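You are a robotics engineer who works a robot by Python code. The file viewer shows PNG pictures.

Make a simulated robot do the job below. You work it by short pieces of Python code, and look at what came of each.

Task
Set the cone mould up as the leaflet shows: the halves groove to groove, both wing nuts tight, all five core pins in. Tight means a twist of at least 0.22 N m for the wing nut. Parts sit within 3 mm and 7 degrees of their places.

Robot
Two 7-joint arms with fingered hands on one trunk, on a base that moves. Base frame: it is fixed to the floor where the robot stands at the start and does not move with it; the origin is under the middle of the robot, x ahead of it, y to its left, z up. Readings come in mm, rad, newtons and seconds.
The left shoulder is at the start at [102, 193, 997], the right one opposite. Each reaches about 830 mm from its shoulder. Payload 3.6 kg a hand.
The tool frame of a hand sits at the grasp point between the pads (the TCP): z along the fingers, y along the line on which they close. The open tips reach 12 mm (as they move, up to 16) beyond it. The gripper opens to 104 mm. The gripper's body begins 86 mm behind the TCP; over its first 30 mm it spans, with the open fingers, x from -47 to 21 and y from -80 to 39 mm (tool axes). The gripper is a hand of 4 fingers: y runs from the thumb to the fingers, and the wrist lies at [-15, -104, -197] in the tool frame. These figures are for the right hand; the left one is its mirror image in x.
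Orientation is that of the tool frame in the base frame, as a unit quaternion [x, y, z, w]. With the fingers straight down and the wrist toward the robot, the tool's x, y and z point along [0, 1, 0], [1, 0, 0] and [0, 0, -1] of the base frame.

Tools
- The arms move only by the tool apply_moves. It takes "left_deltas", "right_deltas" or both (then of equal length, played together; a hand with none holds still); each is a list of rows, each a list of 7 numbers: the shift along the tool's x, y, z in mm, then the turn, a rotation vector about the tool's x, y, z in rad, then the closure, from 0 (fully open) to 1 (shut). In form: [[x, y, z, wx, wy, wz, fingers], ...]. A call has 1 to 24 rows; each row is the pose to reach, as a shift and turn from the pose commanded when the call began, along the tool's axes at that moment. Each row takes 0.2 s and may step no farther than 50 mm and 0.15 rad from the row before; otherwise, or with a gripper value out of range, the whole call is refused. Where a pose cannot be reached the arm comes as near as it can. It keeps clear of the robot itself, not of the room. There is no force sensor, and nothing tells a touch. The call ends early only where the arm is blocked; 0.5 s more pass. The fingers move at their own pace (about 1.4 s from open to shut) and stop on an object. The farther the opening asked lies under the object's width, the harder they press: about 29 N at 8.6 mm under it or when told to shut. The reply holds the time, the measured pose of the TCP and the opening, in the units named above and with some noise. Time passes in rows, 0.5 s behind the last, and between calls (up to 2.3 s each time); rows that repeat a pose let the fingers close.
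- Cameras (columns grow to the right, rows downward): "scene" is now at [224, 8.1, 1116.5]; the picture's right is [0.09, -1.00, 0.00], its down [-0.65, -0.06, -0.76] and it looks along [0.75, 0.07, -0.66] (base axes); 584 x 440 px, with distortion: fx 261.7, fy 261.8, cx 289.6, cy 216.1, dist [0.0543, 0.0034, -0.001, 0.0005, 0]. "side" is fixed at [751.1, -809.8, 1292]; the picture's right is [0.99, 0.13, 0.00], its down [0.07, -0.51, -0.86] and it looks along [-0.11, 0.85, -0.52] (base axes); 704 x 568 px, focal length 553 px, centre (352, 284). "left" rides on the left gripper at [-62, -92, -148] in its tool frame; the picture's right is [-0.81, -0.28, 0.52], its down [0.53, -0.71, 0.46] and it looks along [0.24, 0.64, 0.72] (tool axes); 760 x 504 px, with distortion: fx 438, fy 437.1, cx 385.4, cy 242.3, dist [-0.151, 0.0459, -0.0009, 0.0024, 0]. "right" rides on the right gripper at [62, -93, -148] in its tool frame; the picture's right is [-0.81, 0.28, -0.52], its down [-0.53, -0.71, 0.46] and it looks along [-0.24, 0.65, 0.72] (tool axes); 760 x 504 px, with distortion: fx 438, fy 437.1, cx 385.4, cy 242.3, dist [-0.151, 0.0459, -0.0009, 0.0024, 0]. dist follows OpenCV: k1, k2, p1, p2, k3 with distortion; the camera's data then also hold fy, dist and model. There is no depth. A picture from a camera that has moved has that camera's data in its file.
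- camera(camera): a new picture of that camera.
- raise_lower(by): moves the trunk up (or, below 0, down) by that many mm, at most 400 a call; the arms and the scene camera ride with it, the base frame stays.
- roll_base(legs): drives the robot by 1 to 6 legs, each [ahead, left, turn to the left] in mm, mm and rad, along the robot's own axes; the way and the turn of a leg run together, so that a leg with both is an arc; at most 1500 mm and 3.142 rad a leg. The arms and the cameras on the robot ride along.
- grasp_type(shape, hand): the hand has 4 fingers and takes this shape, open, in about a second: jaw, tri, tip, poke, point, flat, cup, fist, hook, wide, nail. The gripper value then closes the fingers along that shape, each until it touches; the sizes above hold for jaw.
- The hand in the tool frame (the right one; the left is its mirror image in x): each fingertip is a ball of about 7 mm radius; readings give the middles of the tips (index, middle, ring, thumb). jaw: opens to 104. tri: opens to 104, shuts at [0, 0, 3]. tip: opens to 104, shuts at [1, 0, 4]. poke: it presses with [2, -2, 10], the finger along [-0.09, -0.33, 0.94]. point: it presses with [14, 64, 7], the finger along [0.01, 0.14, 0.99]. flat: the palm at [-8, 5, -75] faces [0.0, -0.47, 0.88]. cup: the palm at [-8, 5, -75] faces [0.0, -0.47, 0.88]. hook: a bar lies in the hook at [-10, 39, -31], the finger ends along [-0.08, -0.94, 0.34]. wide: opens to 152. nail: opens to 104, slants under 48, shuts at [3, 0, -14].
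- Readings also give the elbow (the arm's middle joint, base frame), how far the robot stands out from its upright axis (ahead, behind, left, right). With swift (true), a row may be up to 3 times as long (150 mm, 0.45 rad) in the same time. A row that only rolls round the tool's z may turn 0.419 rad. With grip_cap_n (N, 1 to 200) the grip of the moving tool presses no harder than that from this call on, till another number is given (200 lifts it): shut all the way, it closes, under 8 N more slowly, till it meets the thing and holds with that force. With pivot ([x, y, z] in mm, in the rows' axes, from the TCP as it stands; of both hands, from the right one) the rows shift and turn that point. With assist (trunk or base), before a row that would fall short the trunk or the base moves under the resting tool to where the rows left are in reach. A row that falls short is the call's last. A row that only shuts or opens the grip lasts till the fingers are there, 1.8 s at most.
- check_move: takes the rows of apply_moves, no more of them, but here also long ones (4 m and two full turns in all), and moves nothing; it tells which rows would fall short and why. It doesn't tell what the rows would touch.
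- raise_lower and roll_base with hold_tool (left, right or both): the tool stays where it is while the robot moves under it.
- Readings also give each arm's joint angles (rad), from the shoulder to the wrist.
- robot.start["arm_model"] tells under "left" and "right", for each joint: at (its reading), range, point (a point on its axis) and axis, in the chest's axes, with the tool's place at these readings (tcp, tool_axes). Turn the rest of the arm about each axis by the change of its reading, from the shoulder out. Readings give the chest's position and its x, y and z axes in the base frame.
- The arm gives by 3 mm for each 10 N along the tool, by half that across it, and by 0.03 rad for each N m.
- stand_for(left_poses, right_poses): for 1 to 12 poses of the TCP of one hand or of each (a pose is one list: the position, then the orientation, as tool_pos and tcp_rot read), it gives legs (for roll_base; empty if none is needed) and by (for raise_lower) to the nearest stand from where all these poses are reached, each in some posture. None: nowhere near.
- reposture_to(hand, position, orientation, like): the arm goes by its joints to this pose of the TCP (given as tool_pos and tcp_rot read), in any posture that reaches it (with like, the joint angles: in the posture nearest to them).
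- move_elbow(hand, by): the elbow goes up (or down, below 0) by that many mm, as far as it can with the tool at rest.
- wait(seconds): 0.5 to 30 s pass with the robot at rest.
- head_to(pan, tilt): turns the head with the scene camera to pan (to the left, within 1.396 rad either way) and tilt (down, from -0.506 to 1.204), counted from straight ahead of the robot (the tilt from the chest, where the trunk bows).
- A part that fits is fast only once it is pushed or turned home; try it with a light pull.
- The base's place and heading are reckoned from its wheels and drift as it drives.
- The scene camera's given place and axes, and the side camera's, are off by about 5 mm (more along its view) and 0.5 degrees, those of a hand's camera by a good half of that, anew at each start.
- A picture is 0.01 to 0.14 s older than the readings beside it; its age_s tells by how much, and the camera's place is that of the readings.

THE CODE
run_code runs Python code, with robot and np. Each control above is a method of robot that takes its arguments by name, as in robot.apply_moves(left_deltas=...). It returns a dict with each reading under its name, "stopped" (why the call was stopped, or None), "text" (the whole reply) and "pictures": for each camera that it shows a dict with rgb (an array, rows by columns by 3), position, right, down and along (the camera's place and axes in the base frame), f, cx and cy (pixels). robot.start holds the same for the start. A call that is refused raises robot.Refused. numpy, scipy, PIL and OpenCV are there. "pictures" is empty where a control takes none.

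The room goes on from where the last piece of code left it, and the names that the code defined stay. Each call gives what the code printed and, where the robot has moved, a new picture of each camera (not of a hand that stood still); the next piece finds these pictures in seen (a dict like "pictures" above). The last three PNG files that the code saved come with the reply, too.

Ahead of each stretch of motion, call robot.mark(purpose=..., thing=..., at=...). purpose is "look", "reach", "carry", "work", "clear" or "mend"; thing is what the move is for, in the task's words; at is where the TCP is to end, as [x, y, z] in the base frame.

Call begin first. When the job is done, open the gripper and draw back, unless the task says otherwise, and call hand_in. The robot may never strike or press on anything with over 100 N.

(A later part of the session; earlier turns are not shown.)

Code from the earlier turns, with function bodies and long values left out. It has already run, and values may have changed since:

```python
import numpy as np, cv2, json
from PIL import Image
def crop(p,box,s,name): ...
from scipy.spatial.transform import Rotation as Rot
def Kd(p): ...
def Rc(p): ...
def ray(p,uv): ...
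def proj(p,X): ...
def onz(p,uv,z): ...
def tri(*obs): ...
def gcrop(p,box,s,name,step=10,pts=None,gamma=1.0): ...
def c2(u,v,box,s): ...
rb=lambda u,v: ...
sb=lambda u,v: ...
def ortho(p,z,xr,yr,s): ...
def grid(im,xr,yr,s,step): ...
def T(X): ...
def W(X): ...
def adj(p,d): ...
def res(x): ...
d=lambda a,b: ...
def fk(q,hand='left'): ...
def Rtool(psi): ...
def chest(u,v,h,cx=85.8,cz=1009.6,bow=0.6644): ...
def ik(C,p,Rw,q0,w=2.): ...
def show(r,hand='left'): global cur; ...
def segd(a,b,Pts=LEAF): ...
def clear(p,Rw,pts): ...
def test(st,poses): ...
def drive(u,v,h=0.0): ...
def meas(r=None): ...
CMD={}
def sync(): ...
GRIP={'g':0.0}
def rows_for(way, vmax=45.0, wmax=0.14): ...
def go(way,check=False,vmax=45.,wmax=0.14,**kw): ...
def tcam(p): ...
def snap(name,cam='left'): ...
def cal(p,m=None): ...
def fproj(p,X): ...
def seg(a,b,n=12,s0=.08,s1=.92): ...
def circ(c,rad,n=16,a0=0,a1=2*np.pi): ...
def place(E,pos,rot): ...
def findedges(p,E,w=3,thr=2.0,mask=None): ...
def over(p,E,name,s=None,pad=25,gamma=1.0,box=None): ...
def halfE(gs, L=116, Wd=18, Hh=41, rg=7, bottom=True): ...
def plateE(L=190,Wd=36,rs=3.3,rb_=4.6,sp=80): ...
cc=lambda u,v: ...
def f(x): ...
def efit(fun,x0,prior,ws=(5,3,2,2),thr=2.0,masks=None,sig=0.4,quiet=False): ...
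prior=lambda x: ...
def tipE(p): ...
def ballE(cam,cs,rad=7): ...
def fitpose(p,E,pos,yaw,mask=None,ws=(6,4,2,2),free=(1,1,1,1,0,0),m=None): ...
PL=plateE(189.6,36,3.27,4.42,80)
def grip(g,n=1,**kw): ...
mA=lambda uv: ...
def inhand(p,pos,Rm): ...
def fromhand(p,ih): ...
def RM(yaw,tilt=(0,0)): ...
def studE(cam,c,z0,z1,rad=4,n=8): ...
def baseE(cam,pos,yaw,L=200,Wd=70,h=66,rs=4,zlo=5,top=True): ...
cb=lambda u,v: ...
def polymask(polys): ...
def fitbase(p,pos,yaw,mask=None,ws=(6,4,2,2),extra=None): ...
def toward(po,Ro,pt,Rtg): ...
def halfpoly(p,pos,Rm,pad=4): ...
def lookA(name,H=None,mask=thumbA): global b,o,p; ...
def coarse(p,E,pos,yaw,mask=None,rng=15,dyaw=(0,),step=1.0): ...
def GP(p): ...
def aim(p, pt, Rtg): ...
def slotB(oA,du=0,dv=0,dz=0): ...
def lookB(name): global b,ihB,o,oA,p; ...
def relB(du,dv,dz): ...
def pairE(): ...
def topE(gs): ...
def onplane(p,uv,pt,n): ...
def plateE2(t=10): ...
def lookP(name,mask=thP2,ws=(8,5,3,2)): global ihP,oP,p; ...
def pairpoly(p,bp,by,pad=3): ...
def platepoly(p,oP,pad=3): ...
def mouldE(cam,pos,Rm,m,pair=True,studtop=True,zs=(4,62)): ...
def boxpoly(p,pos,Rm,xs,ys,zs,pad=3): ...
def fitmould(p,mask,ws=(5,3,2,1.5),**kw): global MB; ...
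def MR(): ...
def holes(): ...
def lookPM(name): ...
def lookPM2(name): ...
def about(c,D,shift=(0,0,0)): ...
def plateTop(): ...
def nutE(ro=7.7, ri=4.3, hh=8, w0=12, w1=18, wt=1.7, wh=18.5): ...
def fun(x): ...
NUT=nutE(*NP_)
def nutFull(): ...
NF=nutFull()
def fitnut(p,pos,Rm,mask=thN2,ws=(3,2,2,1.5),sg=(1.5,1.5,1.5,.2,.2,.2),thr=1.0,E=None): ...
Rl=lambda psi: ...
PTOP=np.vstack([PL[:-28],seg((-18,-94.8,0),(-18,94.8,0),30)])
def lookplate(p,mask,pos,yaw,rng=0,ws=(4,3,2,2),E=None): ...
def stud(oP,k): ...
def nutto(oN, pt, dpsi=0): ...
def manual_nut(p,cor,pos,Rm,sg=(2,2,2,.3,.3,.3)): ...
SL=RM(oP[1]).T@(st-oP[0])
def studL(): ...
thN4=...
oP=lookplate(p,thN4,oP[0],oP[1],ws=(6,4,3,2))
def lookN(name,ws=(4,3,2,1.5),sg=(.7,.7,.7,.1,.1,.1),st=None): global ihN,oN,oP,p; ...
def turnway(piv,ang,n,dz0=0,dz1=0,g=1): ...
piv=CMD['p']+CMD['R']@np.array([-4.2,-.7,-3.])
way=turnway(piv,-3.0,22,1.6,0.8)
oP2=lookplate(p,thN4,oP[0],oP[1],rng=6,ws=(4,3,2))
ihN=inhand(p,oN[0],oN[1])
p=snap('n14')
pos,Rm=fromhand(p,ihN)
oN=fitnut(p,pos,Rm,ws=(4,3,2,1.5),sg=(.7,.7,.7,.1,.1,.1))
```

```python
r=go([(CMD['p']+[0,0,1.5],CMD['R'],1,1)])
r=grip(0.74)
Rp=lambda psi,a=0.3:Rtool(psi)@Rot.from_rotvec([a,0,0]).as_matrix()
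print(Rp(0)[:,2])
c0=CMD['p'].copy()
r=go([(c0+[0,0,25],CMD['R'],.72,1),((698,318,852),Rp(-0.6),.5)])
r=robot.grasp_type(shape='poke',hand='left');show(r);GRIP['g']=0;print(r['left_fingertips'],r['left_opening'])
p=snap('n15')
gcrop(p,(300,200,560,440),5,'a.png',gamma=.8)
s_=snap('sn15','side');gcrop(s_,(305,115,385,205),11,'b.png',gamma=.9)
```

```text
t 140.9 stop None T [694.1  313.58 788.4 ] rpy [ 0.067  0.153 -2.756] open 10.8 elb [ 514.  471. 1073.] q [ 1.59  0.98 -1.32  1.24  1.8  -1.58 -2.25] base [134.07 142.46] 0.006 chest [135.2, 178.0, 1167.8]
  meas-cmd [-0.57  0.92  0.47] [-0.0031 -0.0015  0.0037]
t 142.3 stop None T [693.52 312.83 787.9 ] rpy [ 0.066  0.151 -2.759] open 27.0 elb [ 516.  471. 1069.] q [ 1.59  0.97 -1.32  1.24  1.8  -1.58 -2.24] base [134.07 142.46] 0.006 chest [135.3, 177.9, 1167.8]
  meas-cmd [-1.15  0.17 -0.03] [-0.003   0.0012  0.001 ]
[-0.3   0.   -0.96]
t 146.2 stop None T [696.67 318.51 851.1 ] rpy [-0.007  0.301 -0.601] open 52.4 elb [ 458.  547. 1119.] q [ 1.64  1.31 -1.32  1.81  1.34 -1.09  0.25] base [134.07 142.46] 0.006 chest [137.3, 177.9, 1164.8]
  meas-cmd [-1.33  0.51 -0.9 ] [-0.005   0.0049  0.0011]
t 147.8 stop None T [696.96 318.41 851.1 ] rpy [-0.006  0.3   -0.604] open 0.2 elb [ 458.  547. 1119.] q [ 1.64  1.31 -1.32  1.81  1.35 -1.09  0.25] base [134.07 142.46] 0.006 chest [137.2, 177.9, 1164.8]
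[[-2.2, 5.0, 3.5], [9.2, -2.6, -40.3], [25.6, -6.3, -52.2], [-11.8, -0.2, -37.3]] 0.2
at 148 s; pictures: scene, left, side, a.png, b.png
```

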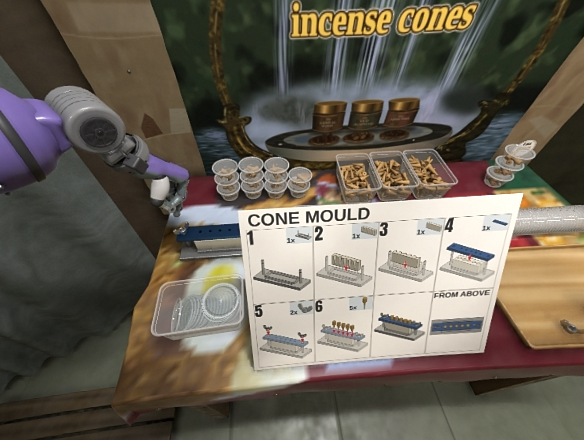

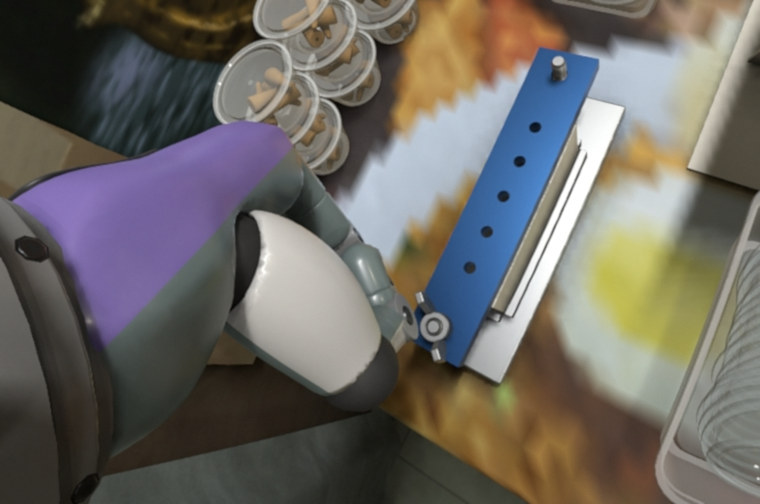

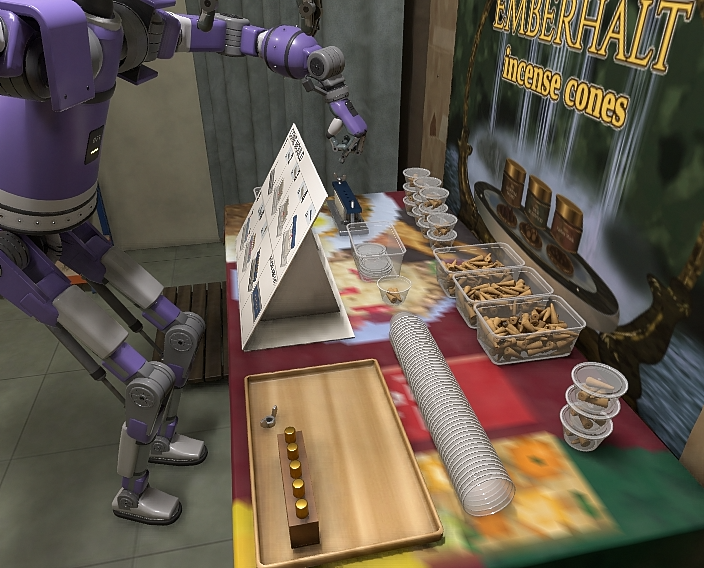

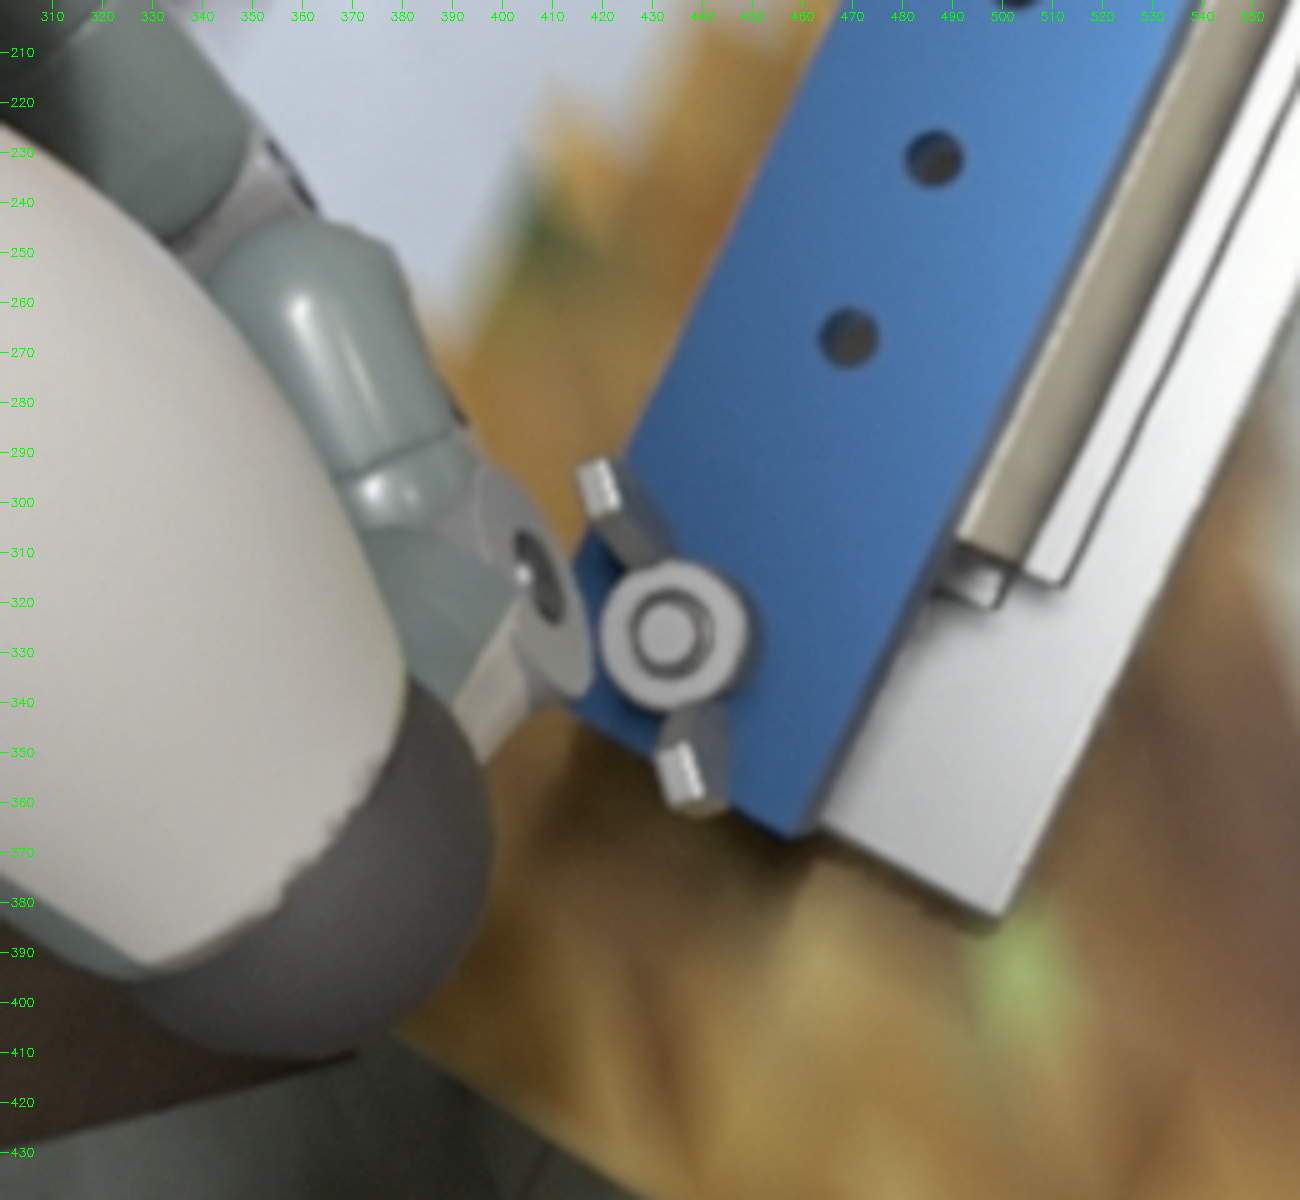

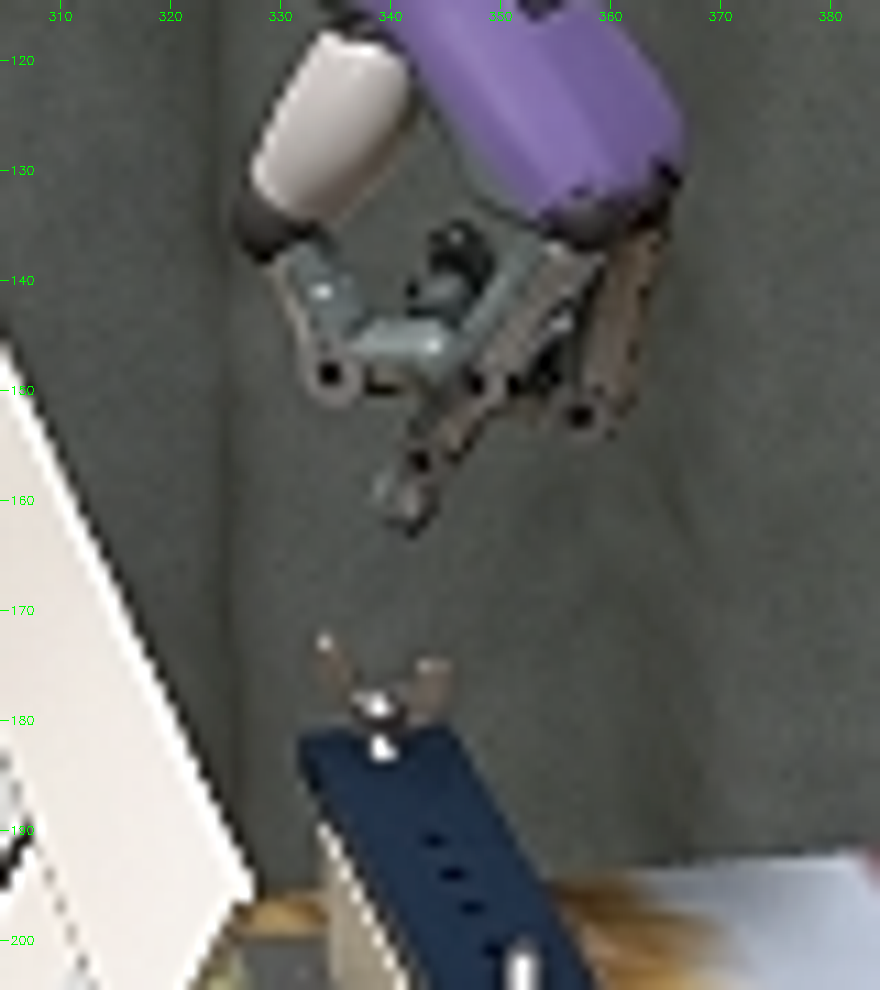

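```python
import inspect
p=snap('c0');print(p['tcp'],p['tips'],GP(p));print(CMD)
Image.fromarray(p['rgb']).resize((1520,1008),Image.BICUBIC).save('a.png')
ps=snap('c0s','side');Image.fromarray(ps['rgb']).resize((1408,1136),Image.BICUBIC).save('b.png')
ph=snap('c0h','scene');Image.fromarray(ph['rgb']).resize((1168,880),Image.BICUBIC).save('c.png')
print(cur['text'])
```

```text
[696.96 318.41 851.1 ] [[-2.2, 5.0, 3.5], [9.2, -2.6, -40.3], [25.6, -6.3, -52.2], [-11.8, -0.2, -37.3]] [698.31 313.63 851.81]
{'p': array([698., 318., 852.]), 'R': array([[ 0.56,  0.79, -0.24],
       [ 0.83, -0.54,  0.17],
       [ 0.  , -0.3 , -0.96]])}
time: 147.8
left_tool_pos: [553.0, 530.4, 851.1]
left_tcp_rot: [0.786, 0.6, -0.093, -0.117]
left_opening: 0.2
left_shape: poke
left_fingertips: [[-2.2, 5.0, 3.5], [9.2, -2.6, -40.3], [25.6, -6.3, -52.2], [-11.8, -0.2, -37.3]]
left_joint angles: [1.644, 1.312, -1.323, 1.806, 1.346, -1.089, 0.248]
left_elbow: [252.3, 667.7, 1118.6]
right_tool_pos: [569.4, -172.3, 1229.1]
right_tcp_rot: [0.706, 0.708, 0.001, -0.001]
right_opening: 103.3
right_shape: jaw
right_fingertips: [[5.7, 57.1, 2.8], [-11.2, 59.1, 4.0], [-27.9, 58.8, -1.3], [-0.3, -59.8, 1.4]]
right_joint angles: [0.374, 2.143, 0.548, 1.662, 1.958, -1.241, 0.386]
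right_elbow: [203.7, -270.2, 1332.6]
trunk travel left (down, up): [-390.0, 146.0]
robot x, y, heading: [79.6, 178.7, 0.006]
stands out: [565.0, 262.0, 553.0, 521.0]
chest position: [137.2, 177.9, 1164.8]
chest axes: [[0.8732, 0.002, -0.4873], [-0.0023, 1.0, 0.0], [0.4873, 0.0011, 0.8732]]
head pan, tilt: [0.25, 0.852]
at 148 s; pictures: a.png, b.png, c.png
```

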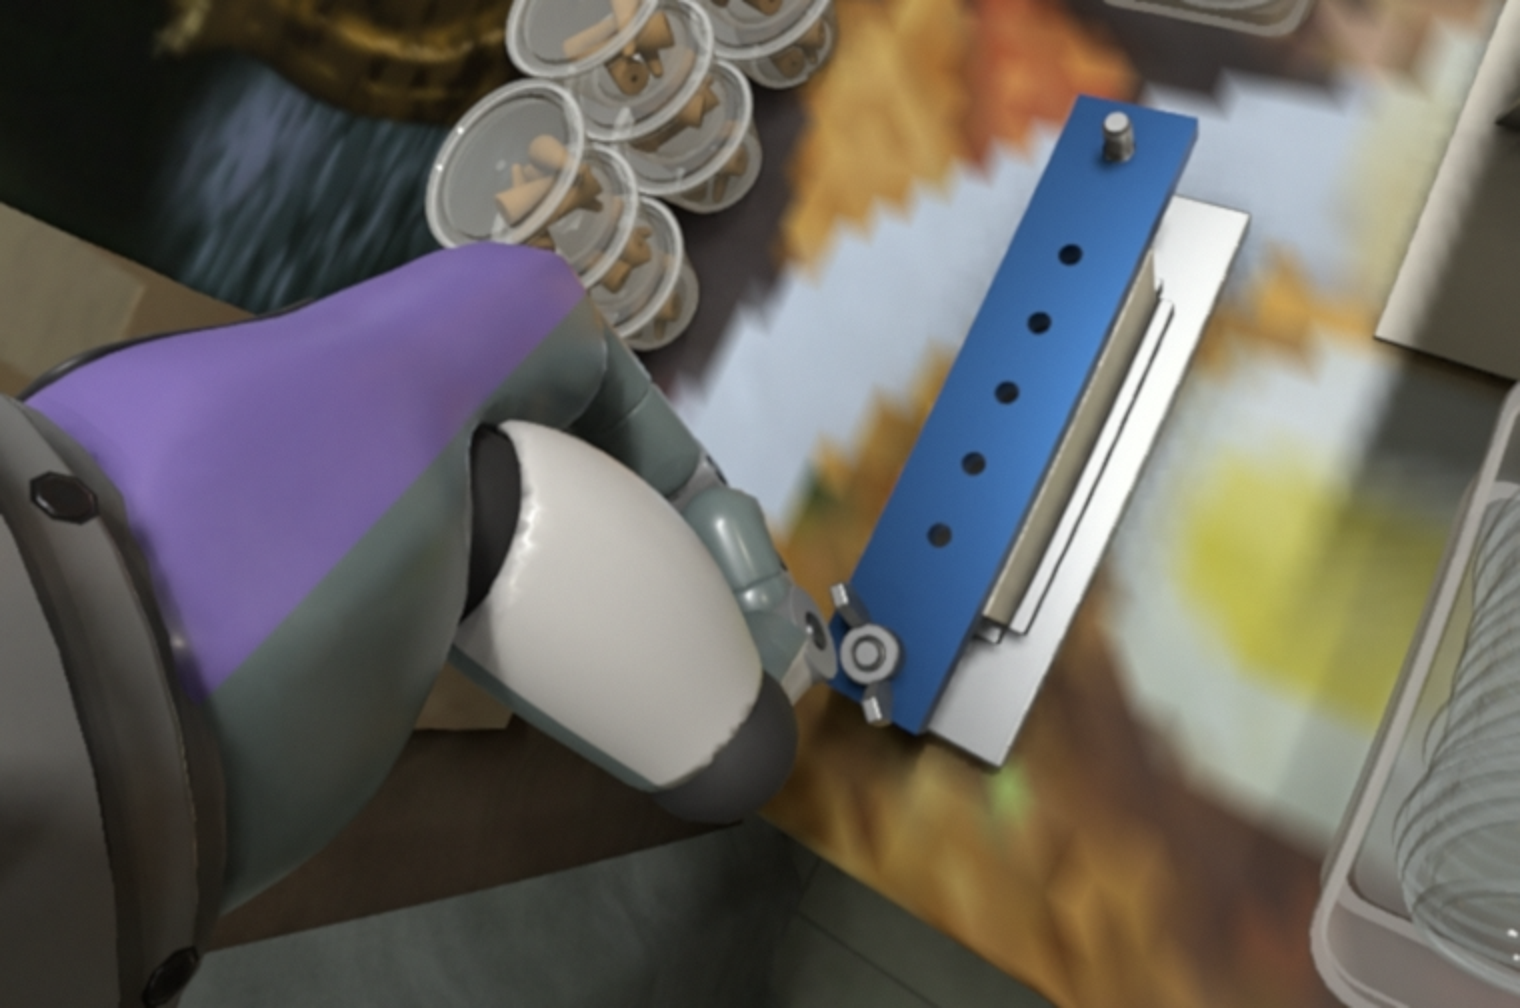

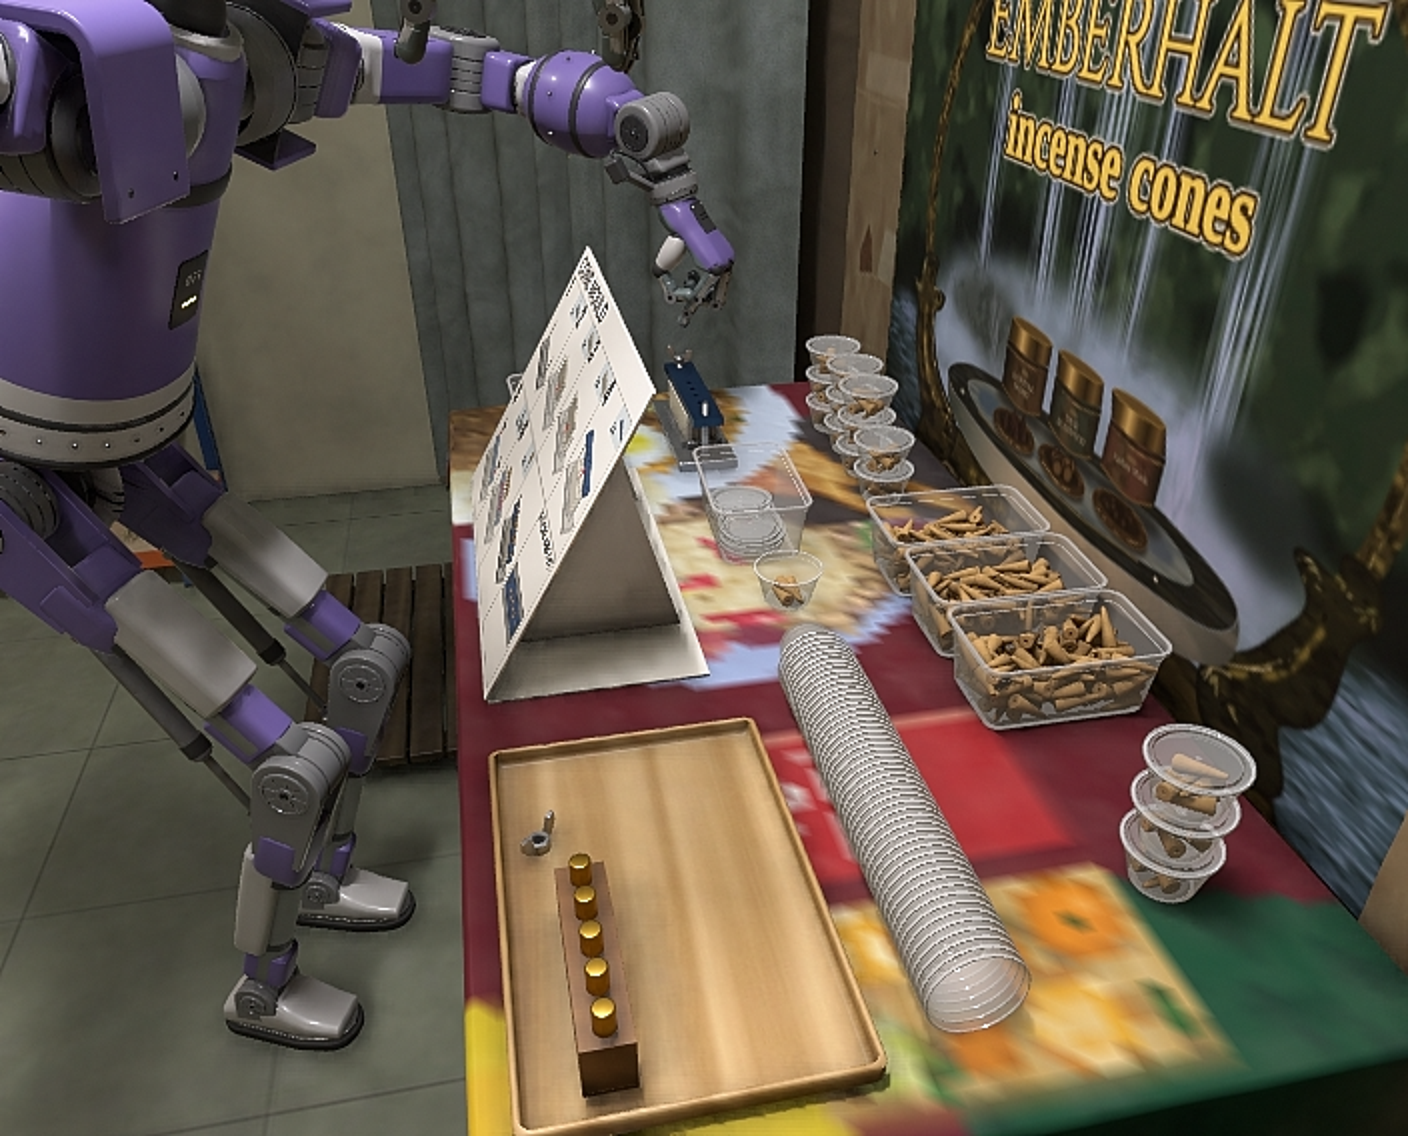

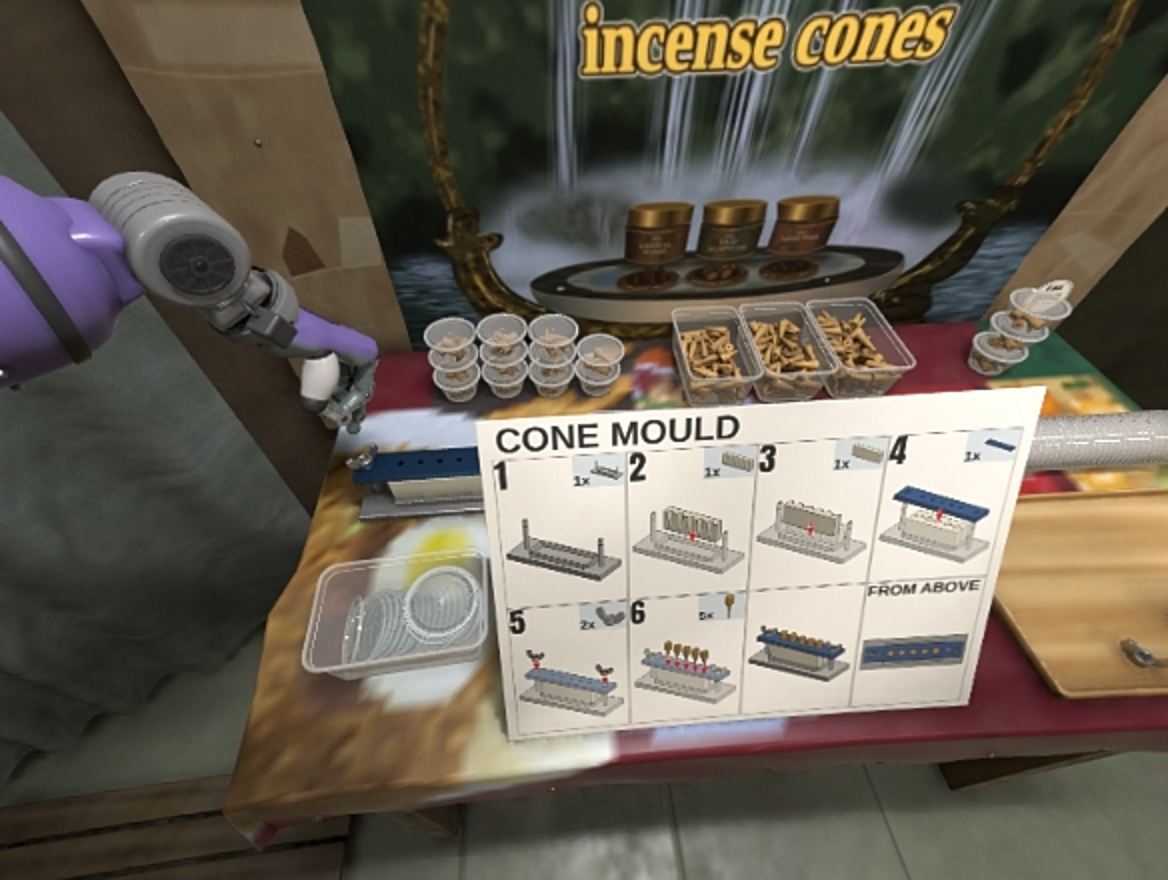

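```python
thP=polymask([[(0,90),(150,150),(250,115),(300,135),(420,300),(424,335),(400,400),(380,420),(0,504)],[(412,288),(430,288),(456,320),(448,365),(428,365),(415,335)]])
oP=lookplate(p,thP,np.array([694.,234,786.8]),-0.004,rng=6,ws=(4,3,2,2))
s_=studL();print('stud',s_)
oN=fitnut(p,s_+[0,0,-9.3],RM(0.75),mask=None,ws=(4,3,2,1.5),sg=(1,1,1.5,.01,.01,.3))
print(oN[0]-s_)
over(p,np.vstack([oN[2],circ(s_,3.3,12)]),'a.png',gamma=.8,box=(385,275,485,385))
over(p,oP[3][0][1],'b.png',gamma=.8)
tipb=GP(p)+p['R']@np.array(p['tips'][0]);print('index tip',tipb, fproj(p,tipb[None]))
print(NUT.shape,NF.shape)
```

```text
coarse (np.float64(1755.176482247409), np.float64(0.0), np.float64(-1.0), 0)
n 114 med px 0.108
 pos [694.27 232.52 786.7 ] yaw -0.0047 tilt 0.0000 -0.0000 sd [0.06  0.068 0.189 0.001 0.    0.   ]
stud [694.19 312.98 800.8 ]
n 91 med px 0.205
 nut [693.95 313.   792.75] zxy [0.759 0.    0.002] sd [0.22 0.08 0.68 0.01 0.01 0.  ] in grasp [-2.65 14.37 57.4 ]
[-0.24  0.02 -8.05]
index tip [700.13 309.68 847.  ] [[391.28 307.24]]
(54, 6) (92, 6)
at 148 s; pictures: a.png, b.png
```

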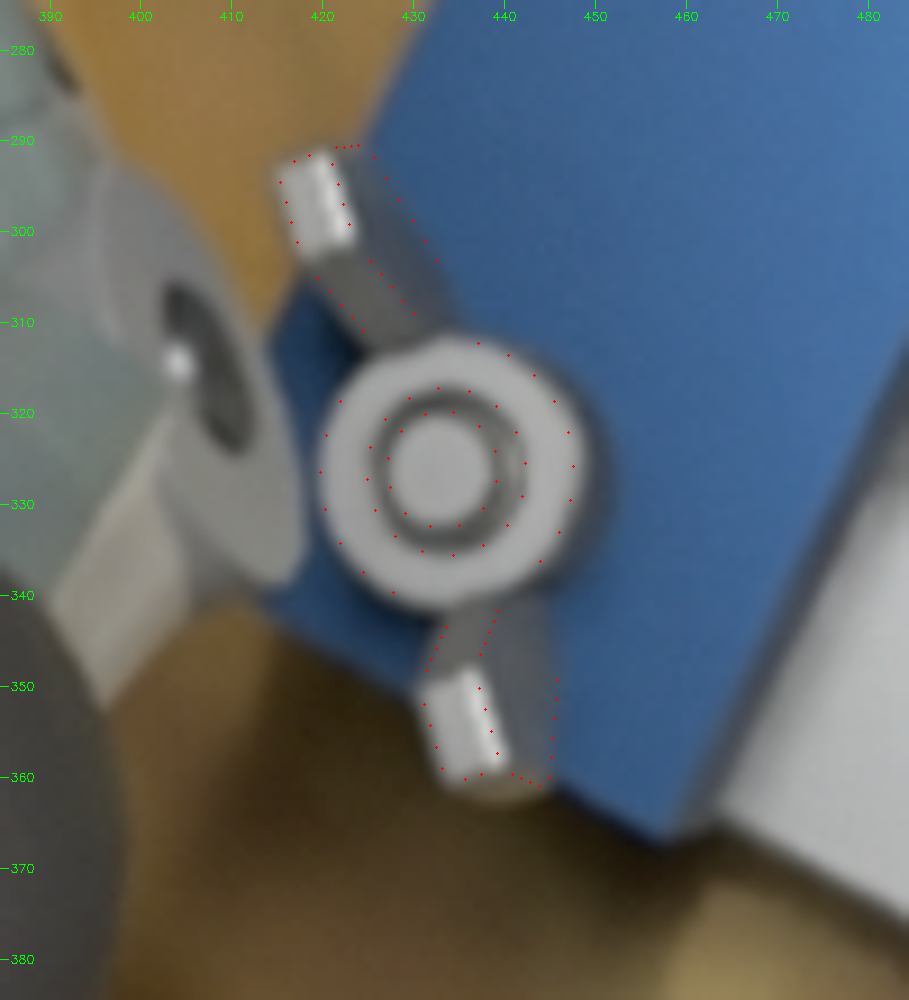

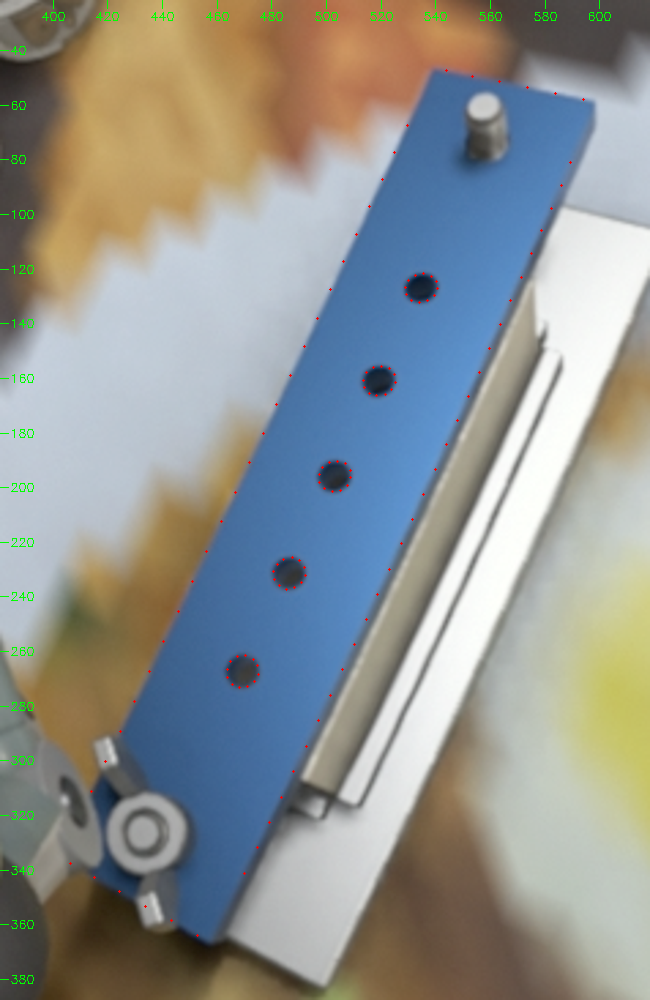

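```python
def ball(p): return GP(p)+p['R']@np.array(p['tips'][0])
def cpos(c,a,R,z): return np.array([c[0]+R*np.cos(a),c[1]+R*np.sin(a),z])
sync()
offB=CMD['p']-ball(p);print('offB',offB)
sC=s_.copy();Rc=Rp(-0.6)
robot.mark(purpose='reach',thing='left wing nut',at=list(W(cpos(sC,.5,16,805)+offB)))
r=go([(cpos(sC,.5,16,824)+offB,Rc,0,2),(cpos(sC,.5,16,805)+offB,Rc,0,2)])
p=snap('c1');print(ball(p)-sC,p['tips'])
gcrop(p,(330,230,530,400),6,'a.png',gamma=.8,pts=fproj(p,np.array([ball(p),sC])))
ps=snap('c1s','side');gcrop(ps,(300,120,400,220),10,'b.png',gamma=.8)
```

```text
offB [-3.18  8.73  4.1 ]
t 149.1 stop None T [704.53 330.7  808.2 ] rpy [ 0.003  0.298 -0.601] open 0.2 elb [ 464.  538. 1109.] q [ 1.58  1.28 -1.38  1.72  1.31 -0.97  0.21] base [134.07 142.46] 0.006 chest [134.7, 178.1, 1167.1]
  meas-cmd [-0.52  1.31 -0.9 ] [ 0.0015 -0.0033 -0.0017]
[10.39 12.25  4.27] [[-1.9, 0.4, 3.4], [9.1, -4.5, -46.9], [25.6, -7.6, -56.0], [-6.1, -2.9, -40.8]]
Traceback (most recent call last):
  File "code81", line 9, in <module>
    gcrop(p,(330,230,530,400),6,'a.png',gamma=.8,pts=fproj(p,np.array([ball(p),sC])))
                                                     ~~~~~^^^^^^^^^^^^^^^^^^^^^^^^^^
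  File "code12", line 10, in fproj
    Xc=(np.atleast_2d(X)-p['position'])@Rc(p);K,d=Kd(p)
                                        ~~^^^
TypeError: 'numpy.ndarray' object is not callable
at 149 s; pictures: scene, left, side
```

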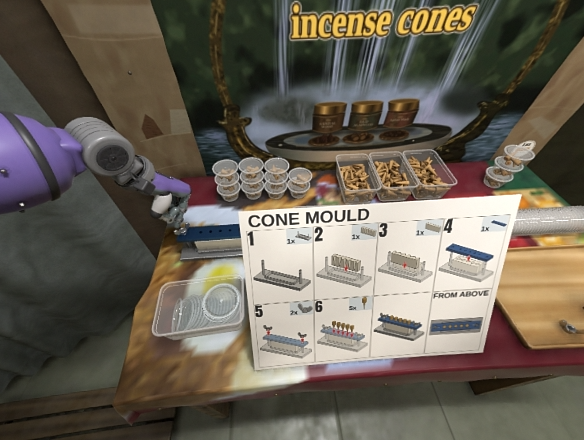

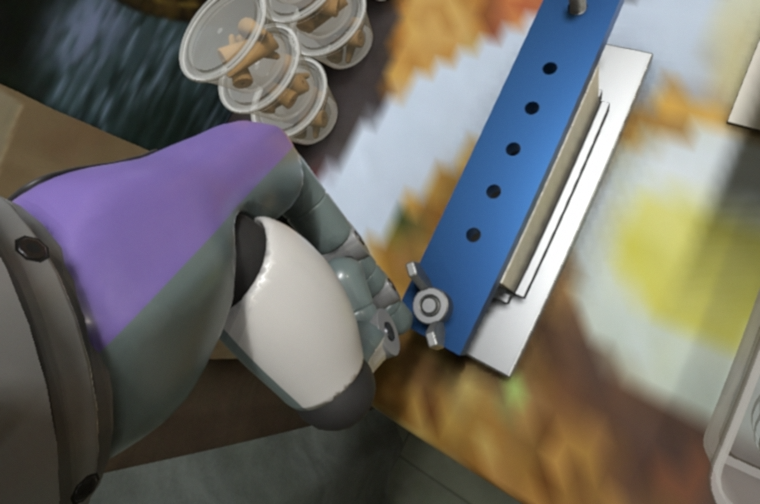

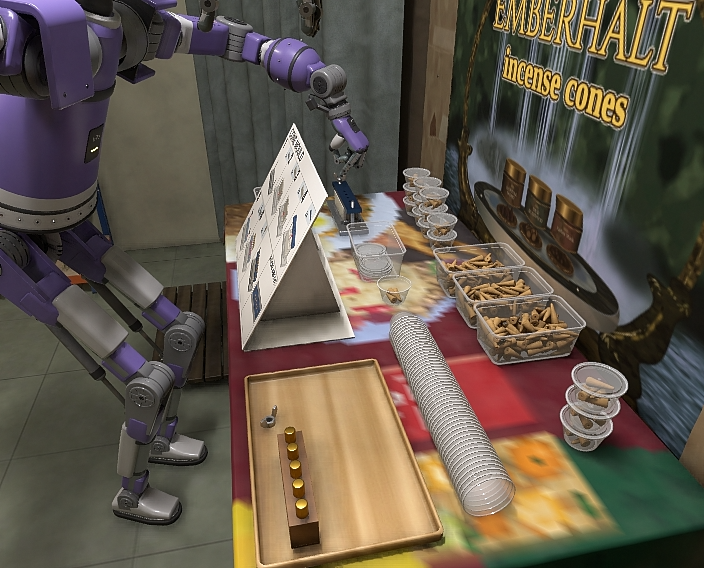

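```python
Rc=lambda p:np.array([p['right'],p['down'],p['along']]).T
RK=Rp(-0.6)
p=snap('c1b');print(ball(p)-sC,p['tips'])
thP=polymask([[(0,90),(150,150),(250,115),(300,135),(400,285),(414,315),(408,335),(400,400),(380,420),(0,504)],[(402,258),(422,258),(454,300),(446,352),(426,352),(408,315)]])
oP=lookplate(p,thP,oP[0],oP[1],ws=(5,4,3,2,2))
s_=studL();print('stud',s_,'ball-stud',ball(p)-s_)
oN=fitnut(p,s_+[0,0,-9.0],RM(0.75),mask=None,ws=(4,3,2,1.5),sg=(.3,.3,1.5,.01,.01,.3))
print(oN[0]-s_)
over(p,np.vstack([oN[2],circ(s_,3.3,12),ballE(p,[ball(p)])]),'a.png',gamma=.8,box=(365,250,465,360))
ps=snap('c1s','side');gcrop(ps,(300,120,400,220),10,'b.png',gamma=.8)
print(NF[:, :3].round(1).tolist())
```

```text
[10.39 12.25  4.27] [[-1.9, 0.4, 3.4], [9.1, -4.5, -46.9], [25.6, -7.6, -56.0], [-6.1, -2.9, -40.8]]
n 111 med px 0.087
 pos [693.82 233.78 786.23] yaw -0.0043 tilt 0.0000 0.0000 sd [0.056 0.068 0.171 0.001 0.    0.   ]
stud [693.71 314.24 800.33] ball-stud [10.87 10.99  4.73]
n 89 med px 0.25
 nut [693.7  314.43 791.34] zxy [0.762 0.002 0.009] sd [0.16 0.05 0.44 0.01 0.01 0.  ] in grasp [-17.     1.69  17.31]
[-0.01  0.19 -8.99]
[[4.7, 0.9, 8.0], [3.9, 2.6, 8.0], [2.6, 3.9, 8.0], [0.9, 4.7, 8.0], [-0.9, 4.7, 8.0], [-2.6, 3.9, 8.0], [-3.9, 2.6, 8.0], [-4.7, 0.9, 8.0], [-4.7, -0.9, 8.0], [-3.9, -2.6, 8.0], [-2.6, -3.9, 8.0], [-0.9, -4.7, 8.0], [0.9, -4.7, 8.0], [2.6, -3.9, 8.0], [3.9, -2.6, 8.0], [4.7, -0.9, 8.0], [4.9, -5.7, 8.0], [6.4, -4.1, 8.0], [7.2, -2.1, 8.0], [7.6, 0.0, 8.0], [7.2, 2.1, 8.0], [6.4, 4.1, 8.0], [4.9, 5.7, 8.0], [-3.9, 6.4, 8.0], [-5.4, 5.2, 8.0], [-6.6, 3.7, 8.0], [-7.3, 1.9, 8.0], [-7.6, 0.0, 8.0], [-7.3, -1.9, 8.0], [-6.6, -3.7, 8.0], [-5.4, -5.2, 8.0], [-3.9, -6.4, 8.0], [-1.6, -13.2, 18.4], [-1.6, -14.4, 18.4], [-1.6, -15.5, 18.4], [-1.6, -16.7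, 18.4], [1.6, -13.2, 18.4], [1.6, -14.4, 18.4], [1.6, -15.5, 18.4], [1.6, -16.7, 18.4], [-0.5, -17.6, 18.5], [0.5, -17.6, 18.5], [-1.6, -17.9, 16.8], [-1.6, -18.2, 15.3], [-1.6, -18.4, 13.9], [-1.6, -18.7, 12.4], [-1.6, -18.2, 10.1], [-1.6, -17.1, 8.7], [-1.6, -16.0, 7.3], [-1.6, -14.9, 6.0], [-1.6, -13.8, 4.6], [-1.6, -12.7, 3.2], [-1.6, -8.7, 10.8], [-1.6, -9.4, 12.2], [-1.6, -10.0, 13.6], [-1.6, -10.6, 15.0], [-1.6, -11.3, 16.4], [1.6, -8.7, 10.8], [1.6, -9.4, 12.2], [1.6, -10.0, 13.6], [1.6, -10.6, 15.0], [1.6, -11.3, 16.4], [-1.6, 13.2, 18.4], [-1.6, 14.4, 18.4], [-1.6, 15.5, 18.4], [-1.6, 16.7, 18.4], [1.6, 13.2, 18.4], [1.6, 14.4, 18.4], [1.6, 15.5, 18.4], [1.6, 16.7, 18.4], [-0.5, 17.6, 18.5], [0.5, 17.6, 18.5], [-1.6, 17.9, 16.8], [-1.6, 18.2, 15.3], [-1.6, 18.4, 13.9], [-1.6, 18.7, 12.4], [-1.6, 18.2, 10.1], [-1.6, 17.1, 8.7], [-1.6, 16.0, 7.3], [-1.6, 14.9, 6.0], [-1.6, 13.8, 4.6], [-1.6, 12.7, 3.2], [-1.6, 8.7, 10.8], [-1.6, 9.4, 12.2], [-1.6, 10.0, 13.6], [-1.6, 10.6, 15.0], [-1.6, 11.3, 16.4], [1.6, 8.7, 10.8], [1.6, 9.4, 12.2], [1.6, 10.0, 13.6], [1.6, 10.6, 15.0], [1.6, 11.3, 16.4]]
at 149 s; pictures: a.png, b.png
```

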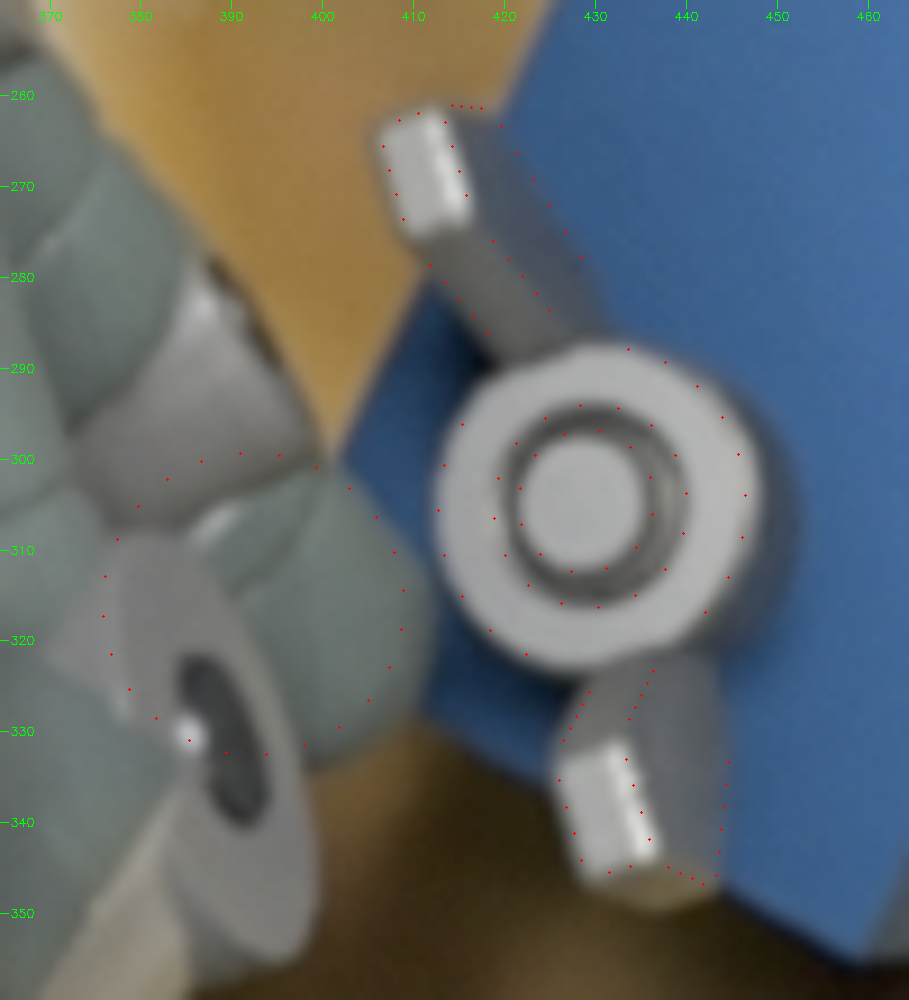

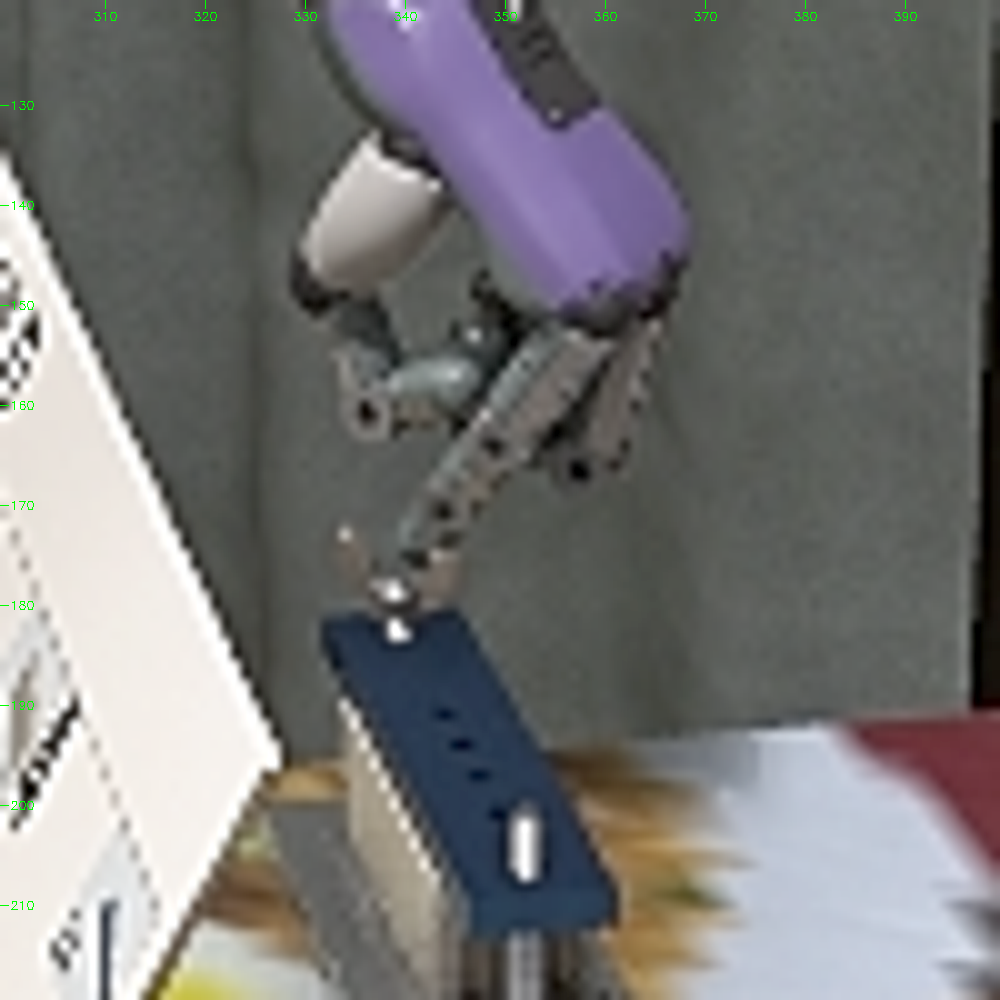

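```python
BOFF=np.array([-1,-.7,0])
cC=CMD['p']+0.5*np.array([-0.52,1.31,-0.9])-(ball(p)+BOFF-s_)   # command that puts ball centre on stud top
print(cC)
def crank(a0,a1,z0,z1,R=16.7,step=.4,g=0):
    n=max(1,int(np.ceil(abs(a1-a0)/step)))
    return [(cpos(cC,a0+(a1-a0)*i/n,R,cC[2]+z0+(z1-z0)*i/n),RK,g,1) for i in range(1,n+1)]
def lookL(name,yaw,dz,stf=None,box=(365,250,475,360),maskN=None):
    global p,oP,oN,s_
    p=snap(name)
    oP=lookplate(p,thP,oP[0],oP[1],ws=(6,4,3,2,2))
    s_=(stf or studL)();b=ball(p)+BOFF-s_;print('stud',s_,'ball-stud',b,'R,a',np.hypot(*b[:2]),np.arctan2(b[1],b[0]),p['tips'][0])
    oN=fitnut(p,s_+[0,0,dz],RM(yaw),mask=maskN,ws=(5,4,3,2,1.5),sg=(.3,.3,1.5,.01,.01,.3))
    print('nut-stud',oN[0]-s_)
    over(p,np.vstack([oN[2],circ(s_,3.3,12),ballE(p,[ball(p)+BOFF])]),'a.png',gamma=.8,box=box)
way=crank(.8,.5-2*np.pi,4.5,2.0)
robot.mark(purpose='work',thing='left wing nut',at=list(W(way[-1][0])))
r=go(way)
p=snap('c2');print(ball(p)+BOFF-s_,p['tips'])
gcrop(p,(365,250,475,360),9,'a.png',gamma=.8)
```

```text
[694.93 319.75 803.91]
t 152.9 stop None T [708.98 330.1  804.6 ] rpy [ 0.004  0.303 -0.599] open 0.2 elb [ 466.  537. 1103.] q [ 1.55  1.26 -1.35  1.69  1.31 -0.98  0.2 ] base [134.07 142.46] 0.006 chest [134.5, 178.3, 1167.1]
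  meas-cmd [-0.6   2.34 -1.31] [ 0.0049 -0.0001 -0.0006]
[12.64  9.76  4.18] [[-3.1, -1.9, 1.7], [9.1, -4.5, -46.9], [25.6, -7.6, -56.0], [-5.3, -3.8, -41.6]]
at 153 s; pictures: scene, left, side, a.png
```

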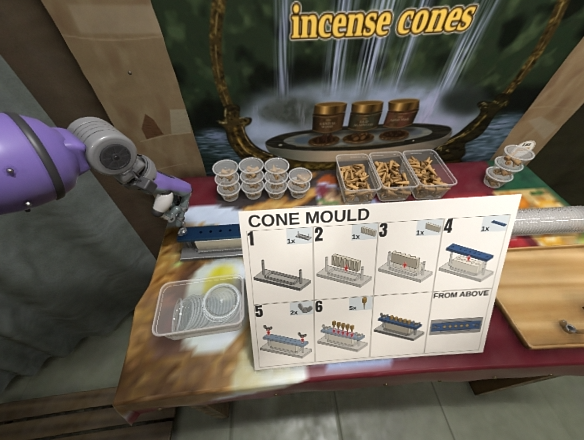

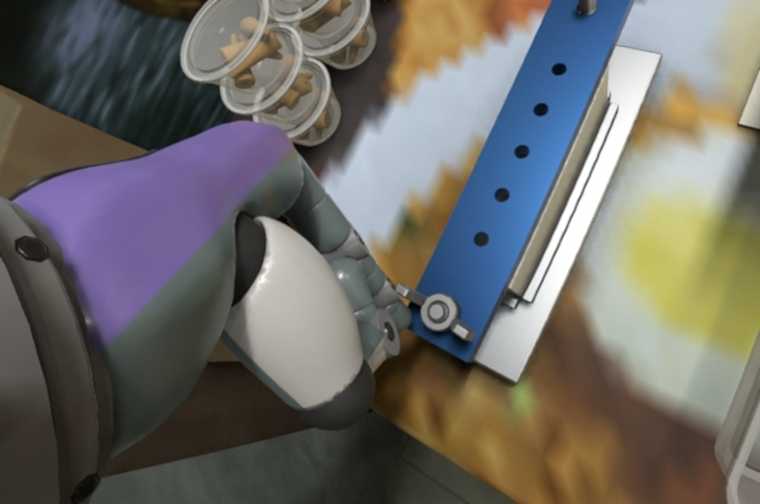

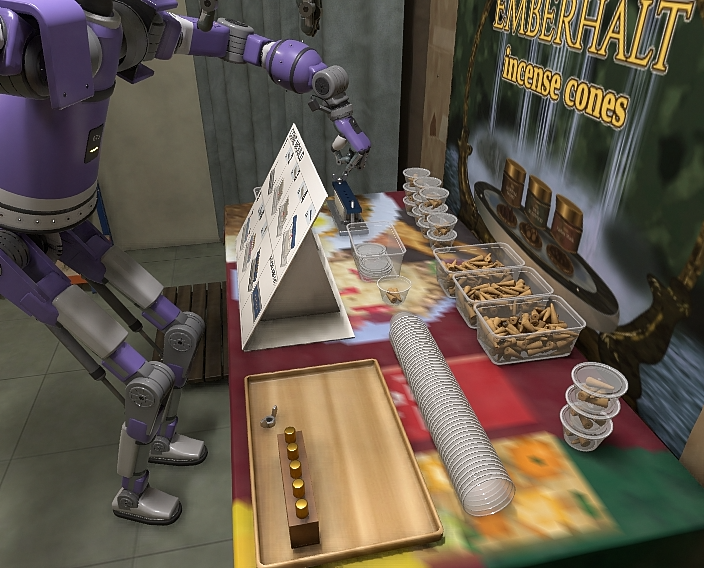

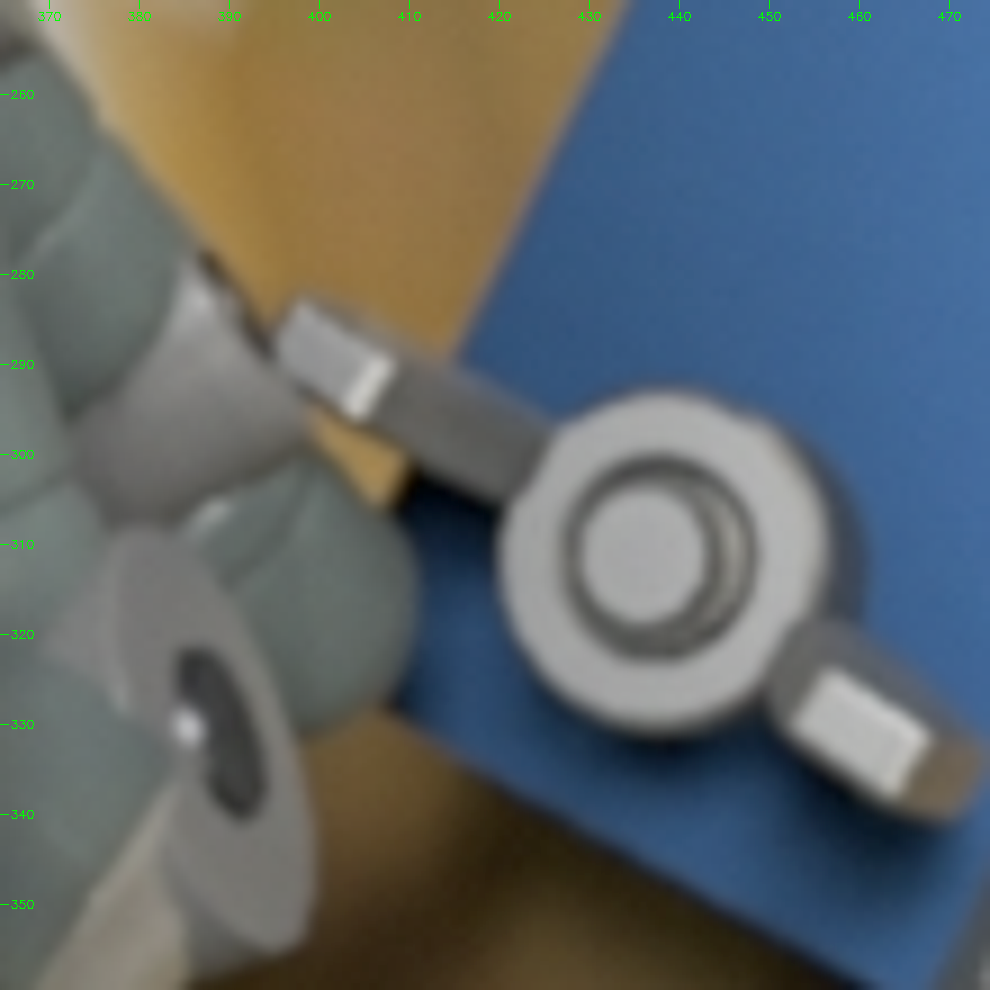

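```python
thP=polymask([[(0,90),(150,150),(250,115),(300,135),(400,280),(420,285),(445,285),(478,325),(478,345),(440,340),(408,335),(400,400),(380,420),(0,504)]])
lookL('c2b',-1.62,-10.5)
```

```text
n 116 med px 0.1
 pos [694.82 233.7  785.99] yaw -0.0032 tilt 0.0000 0.0000 sd [0.045 0.054 0.139 0.001 0.    0.   ]
stud [694.62 314.17 800.09] ball-stud [11.73  9.84  4.42] R,a 15.304799491999104 0.697955859498377 [-3.1, -1.9, 1.7]
n 79 med px 0.253
 nut [694.54 314.29 790.55] zxy [-1.71   0.008 -0.001] sd [0.17 0.05 0.5  0.   0.01 0.  ] in grasp [-18.99  -2.23  16.37]
nut-stud [-0.08  0.12 -9.55]
at 153 s; pictures: a.png
```

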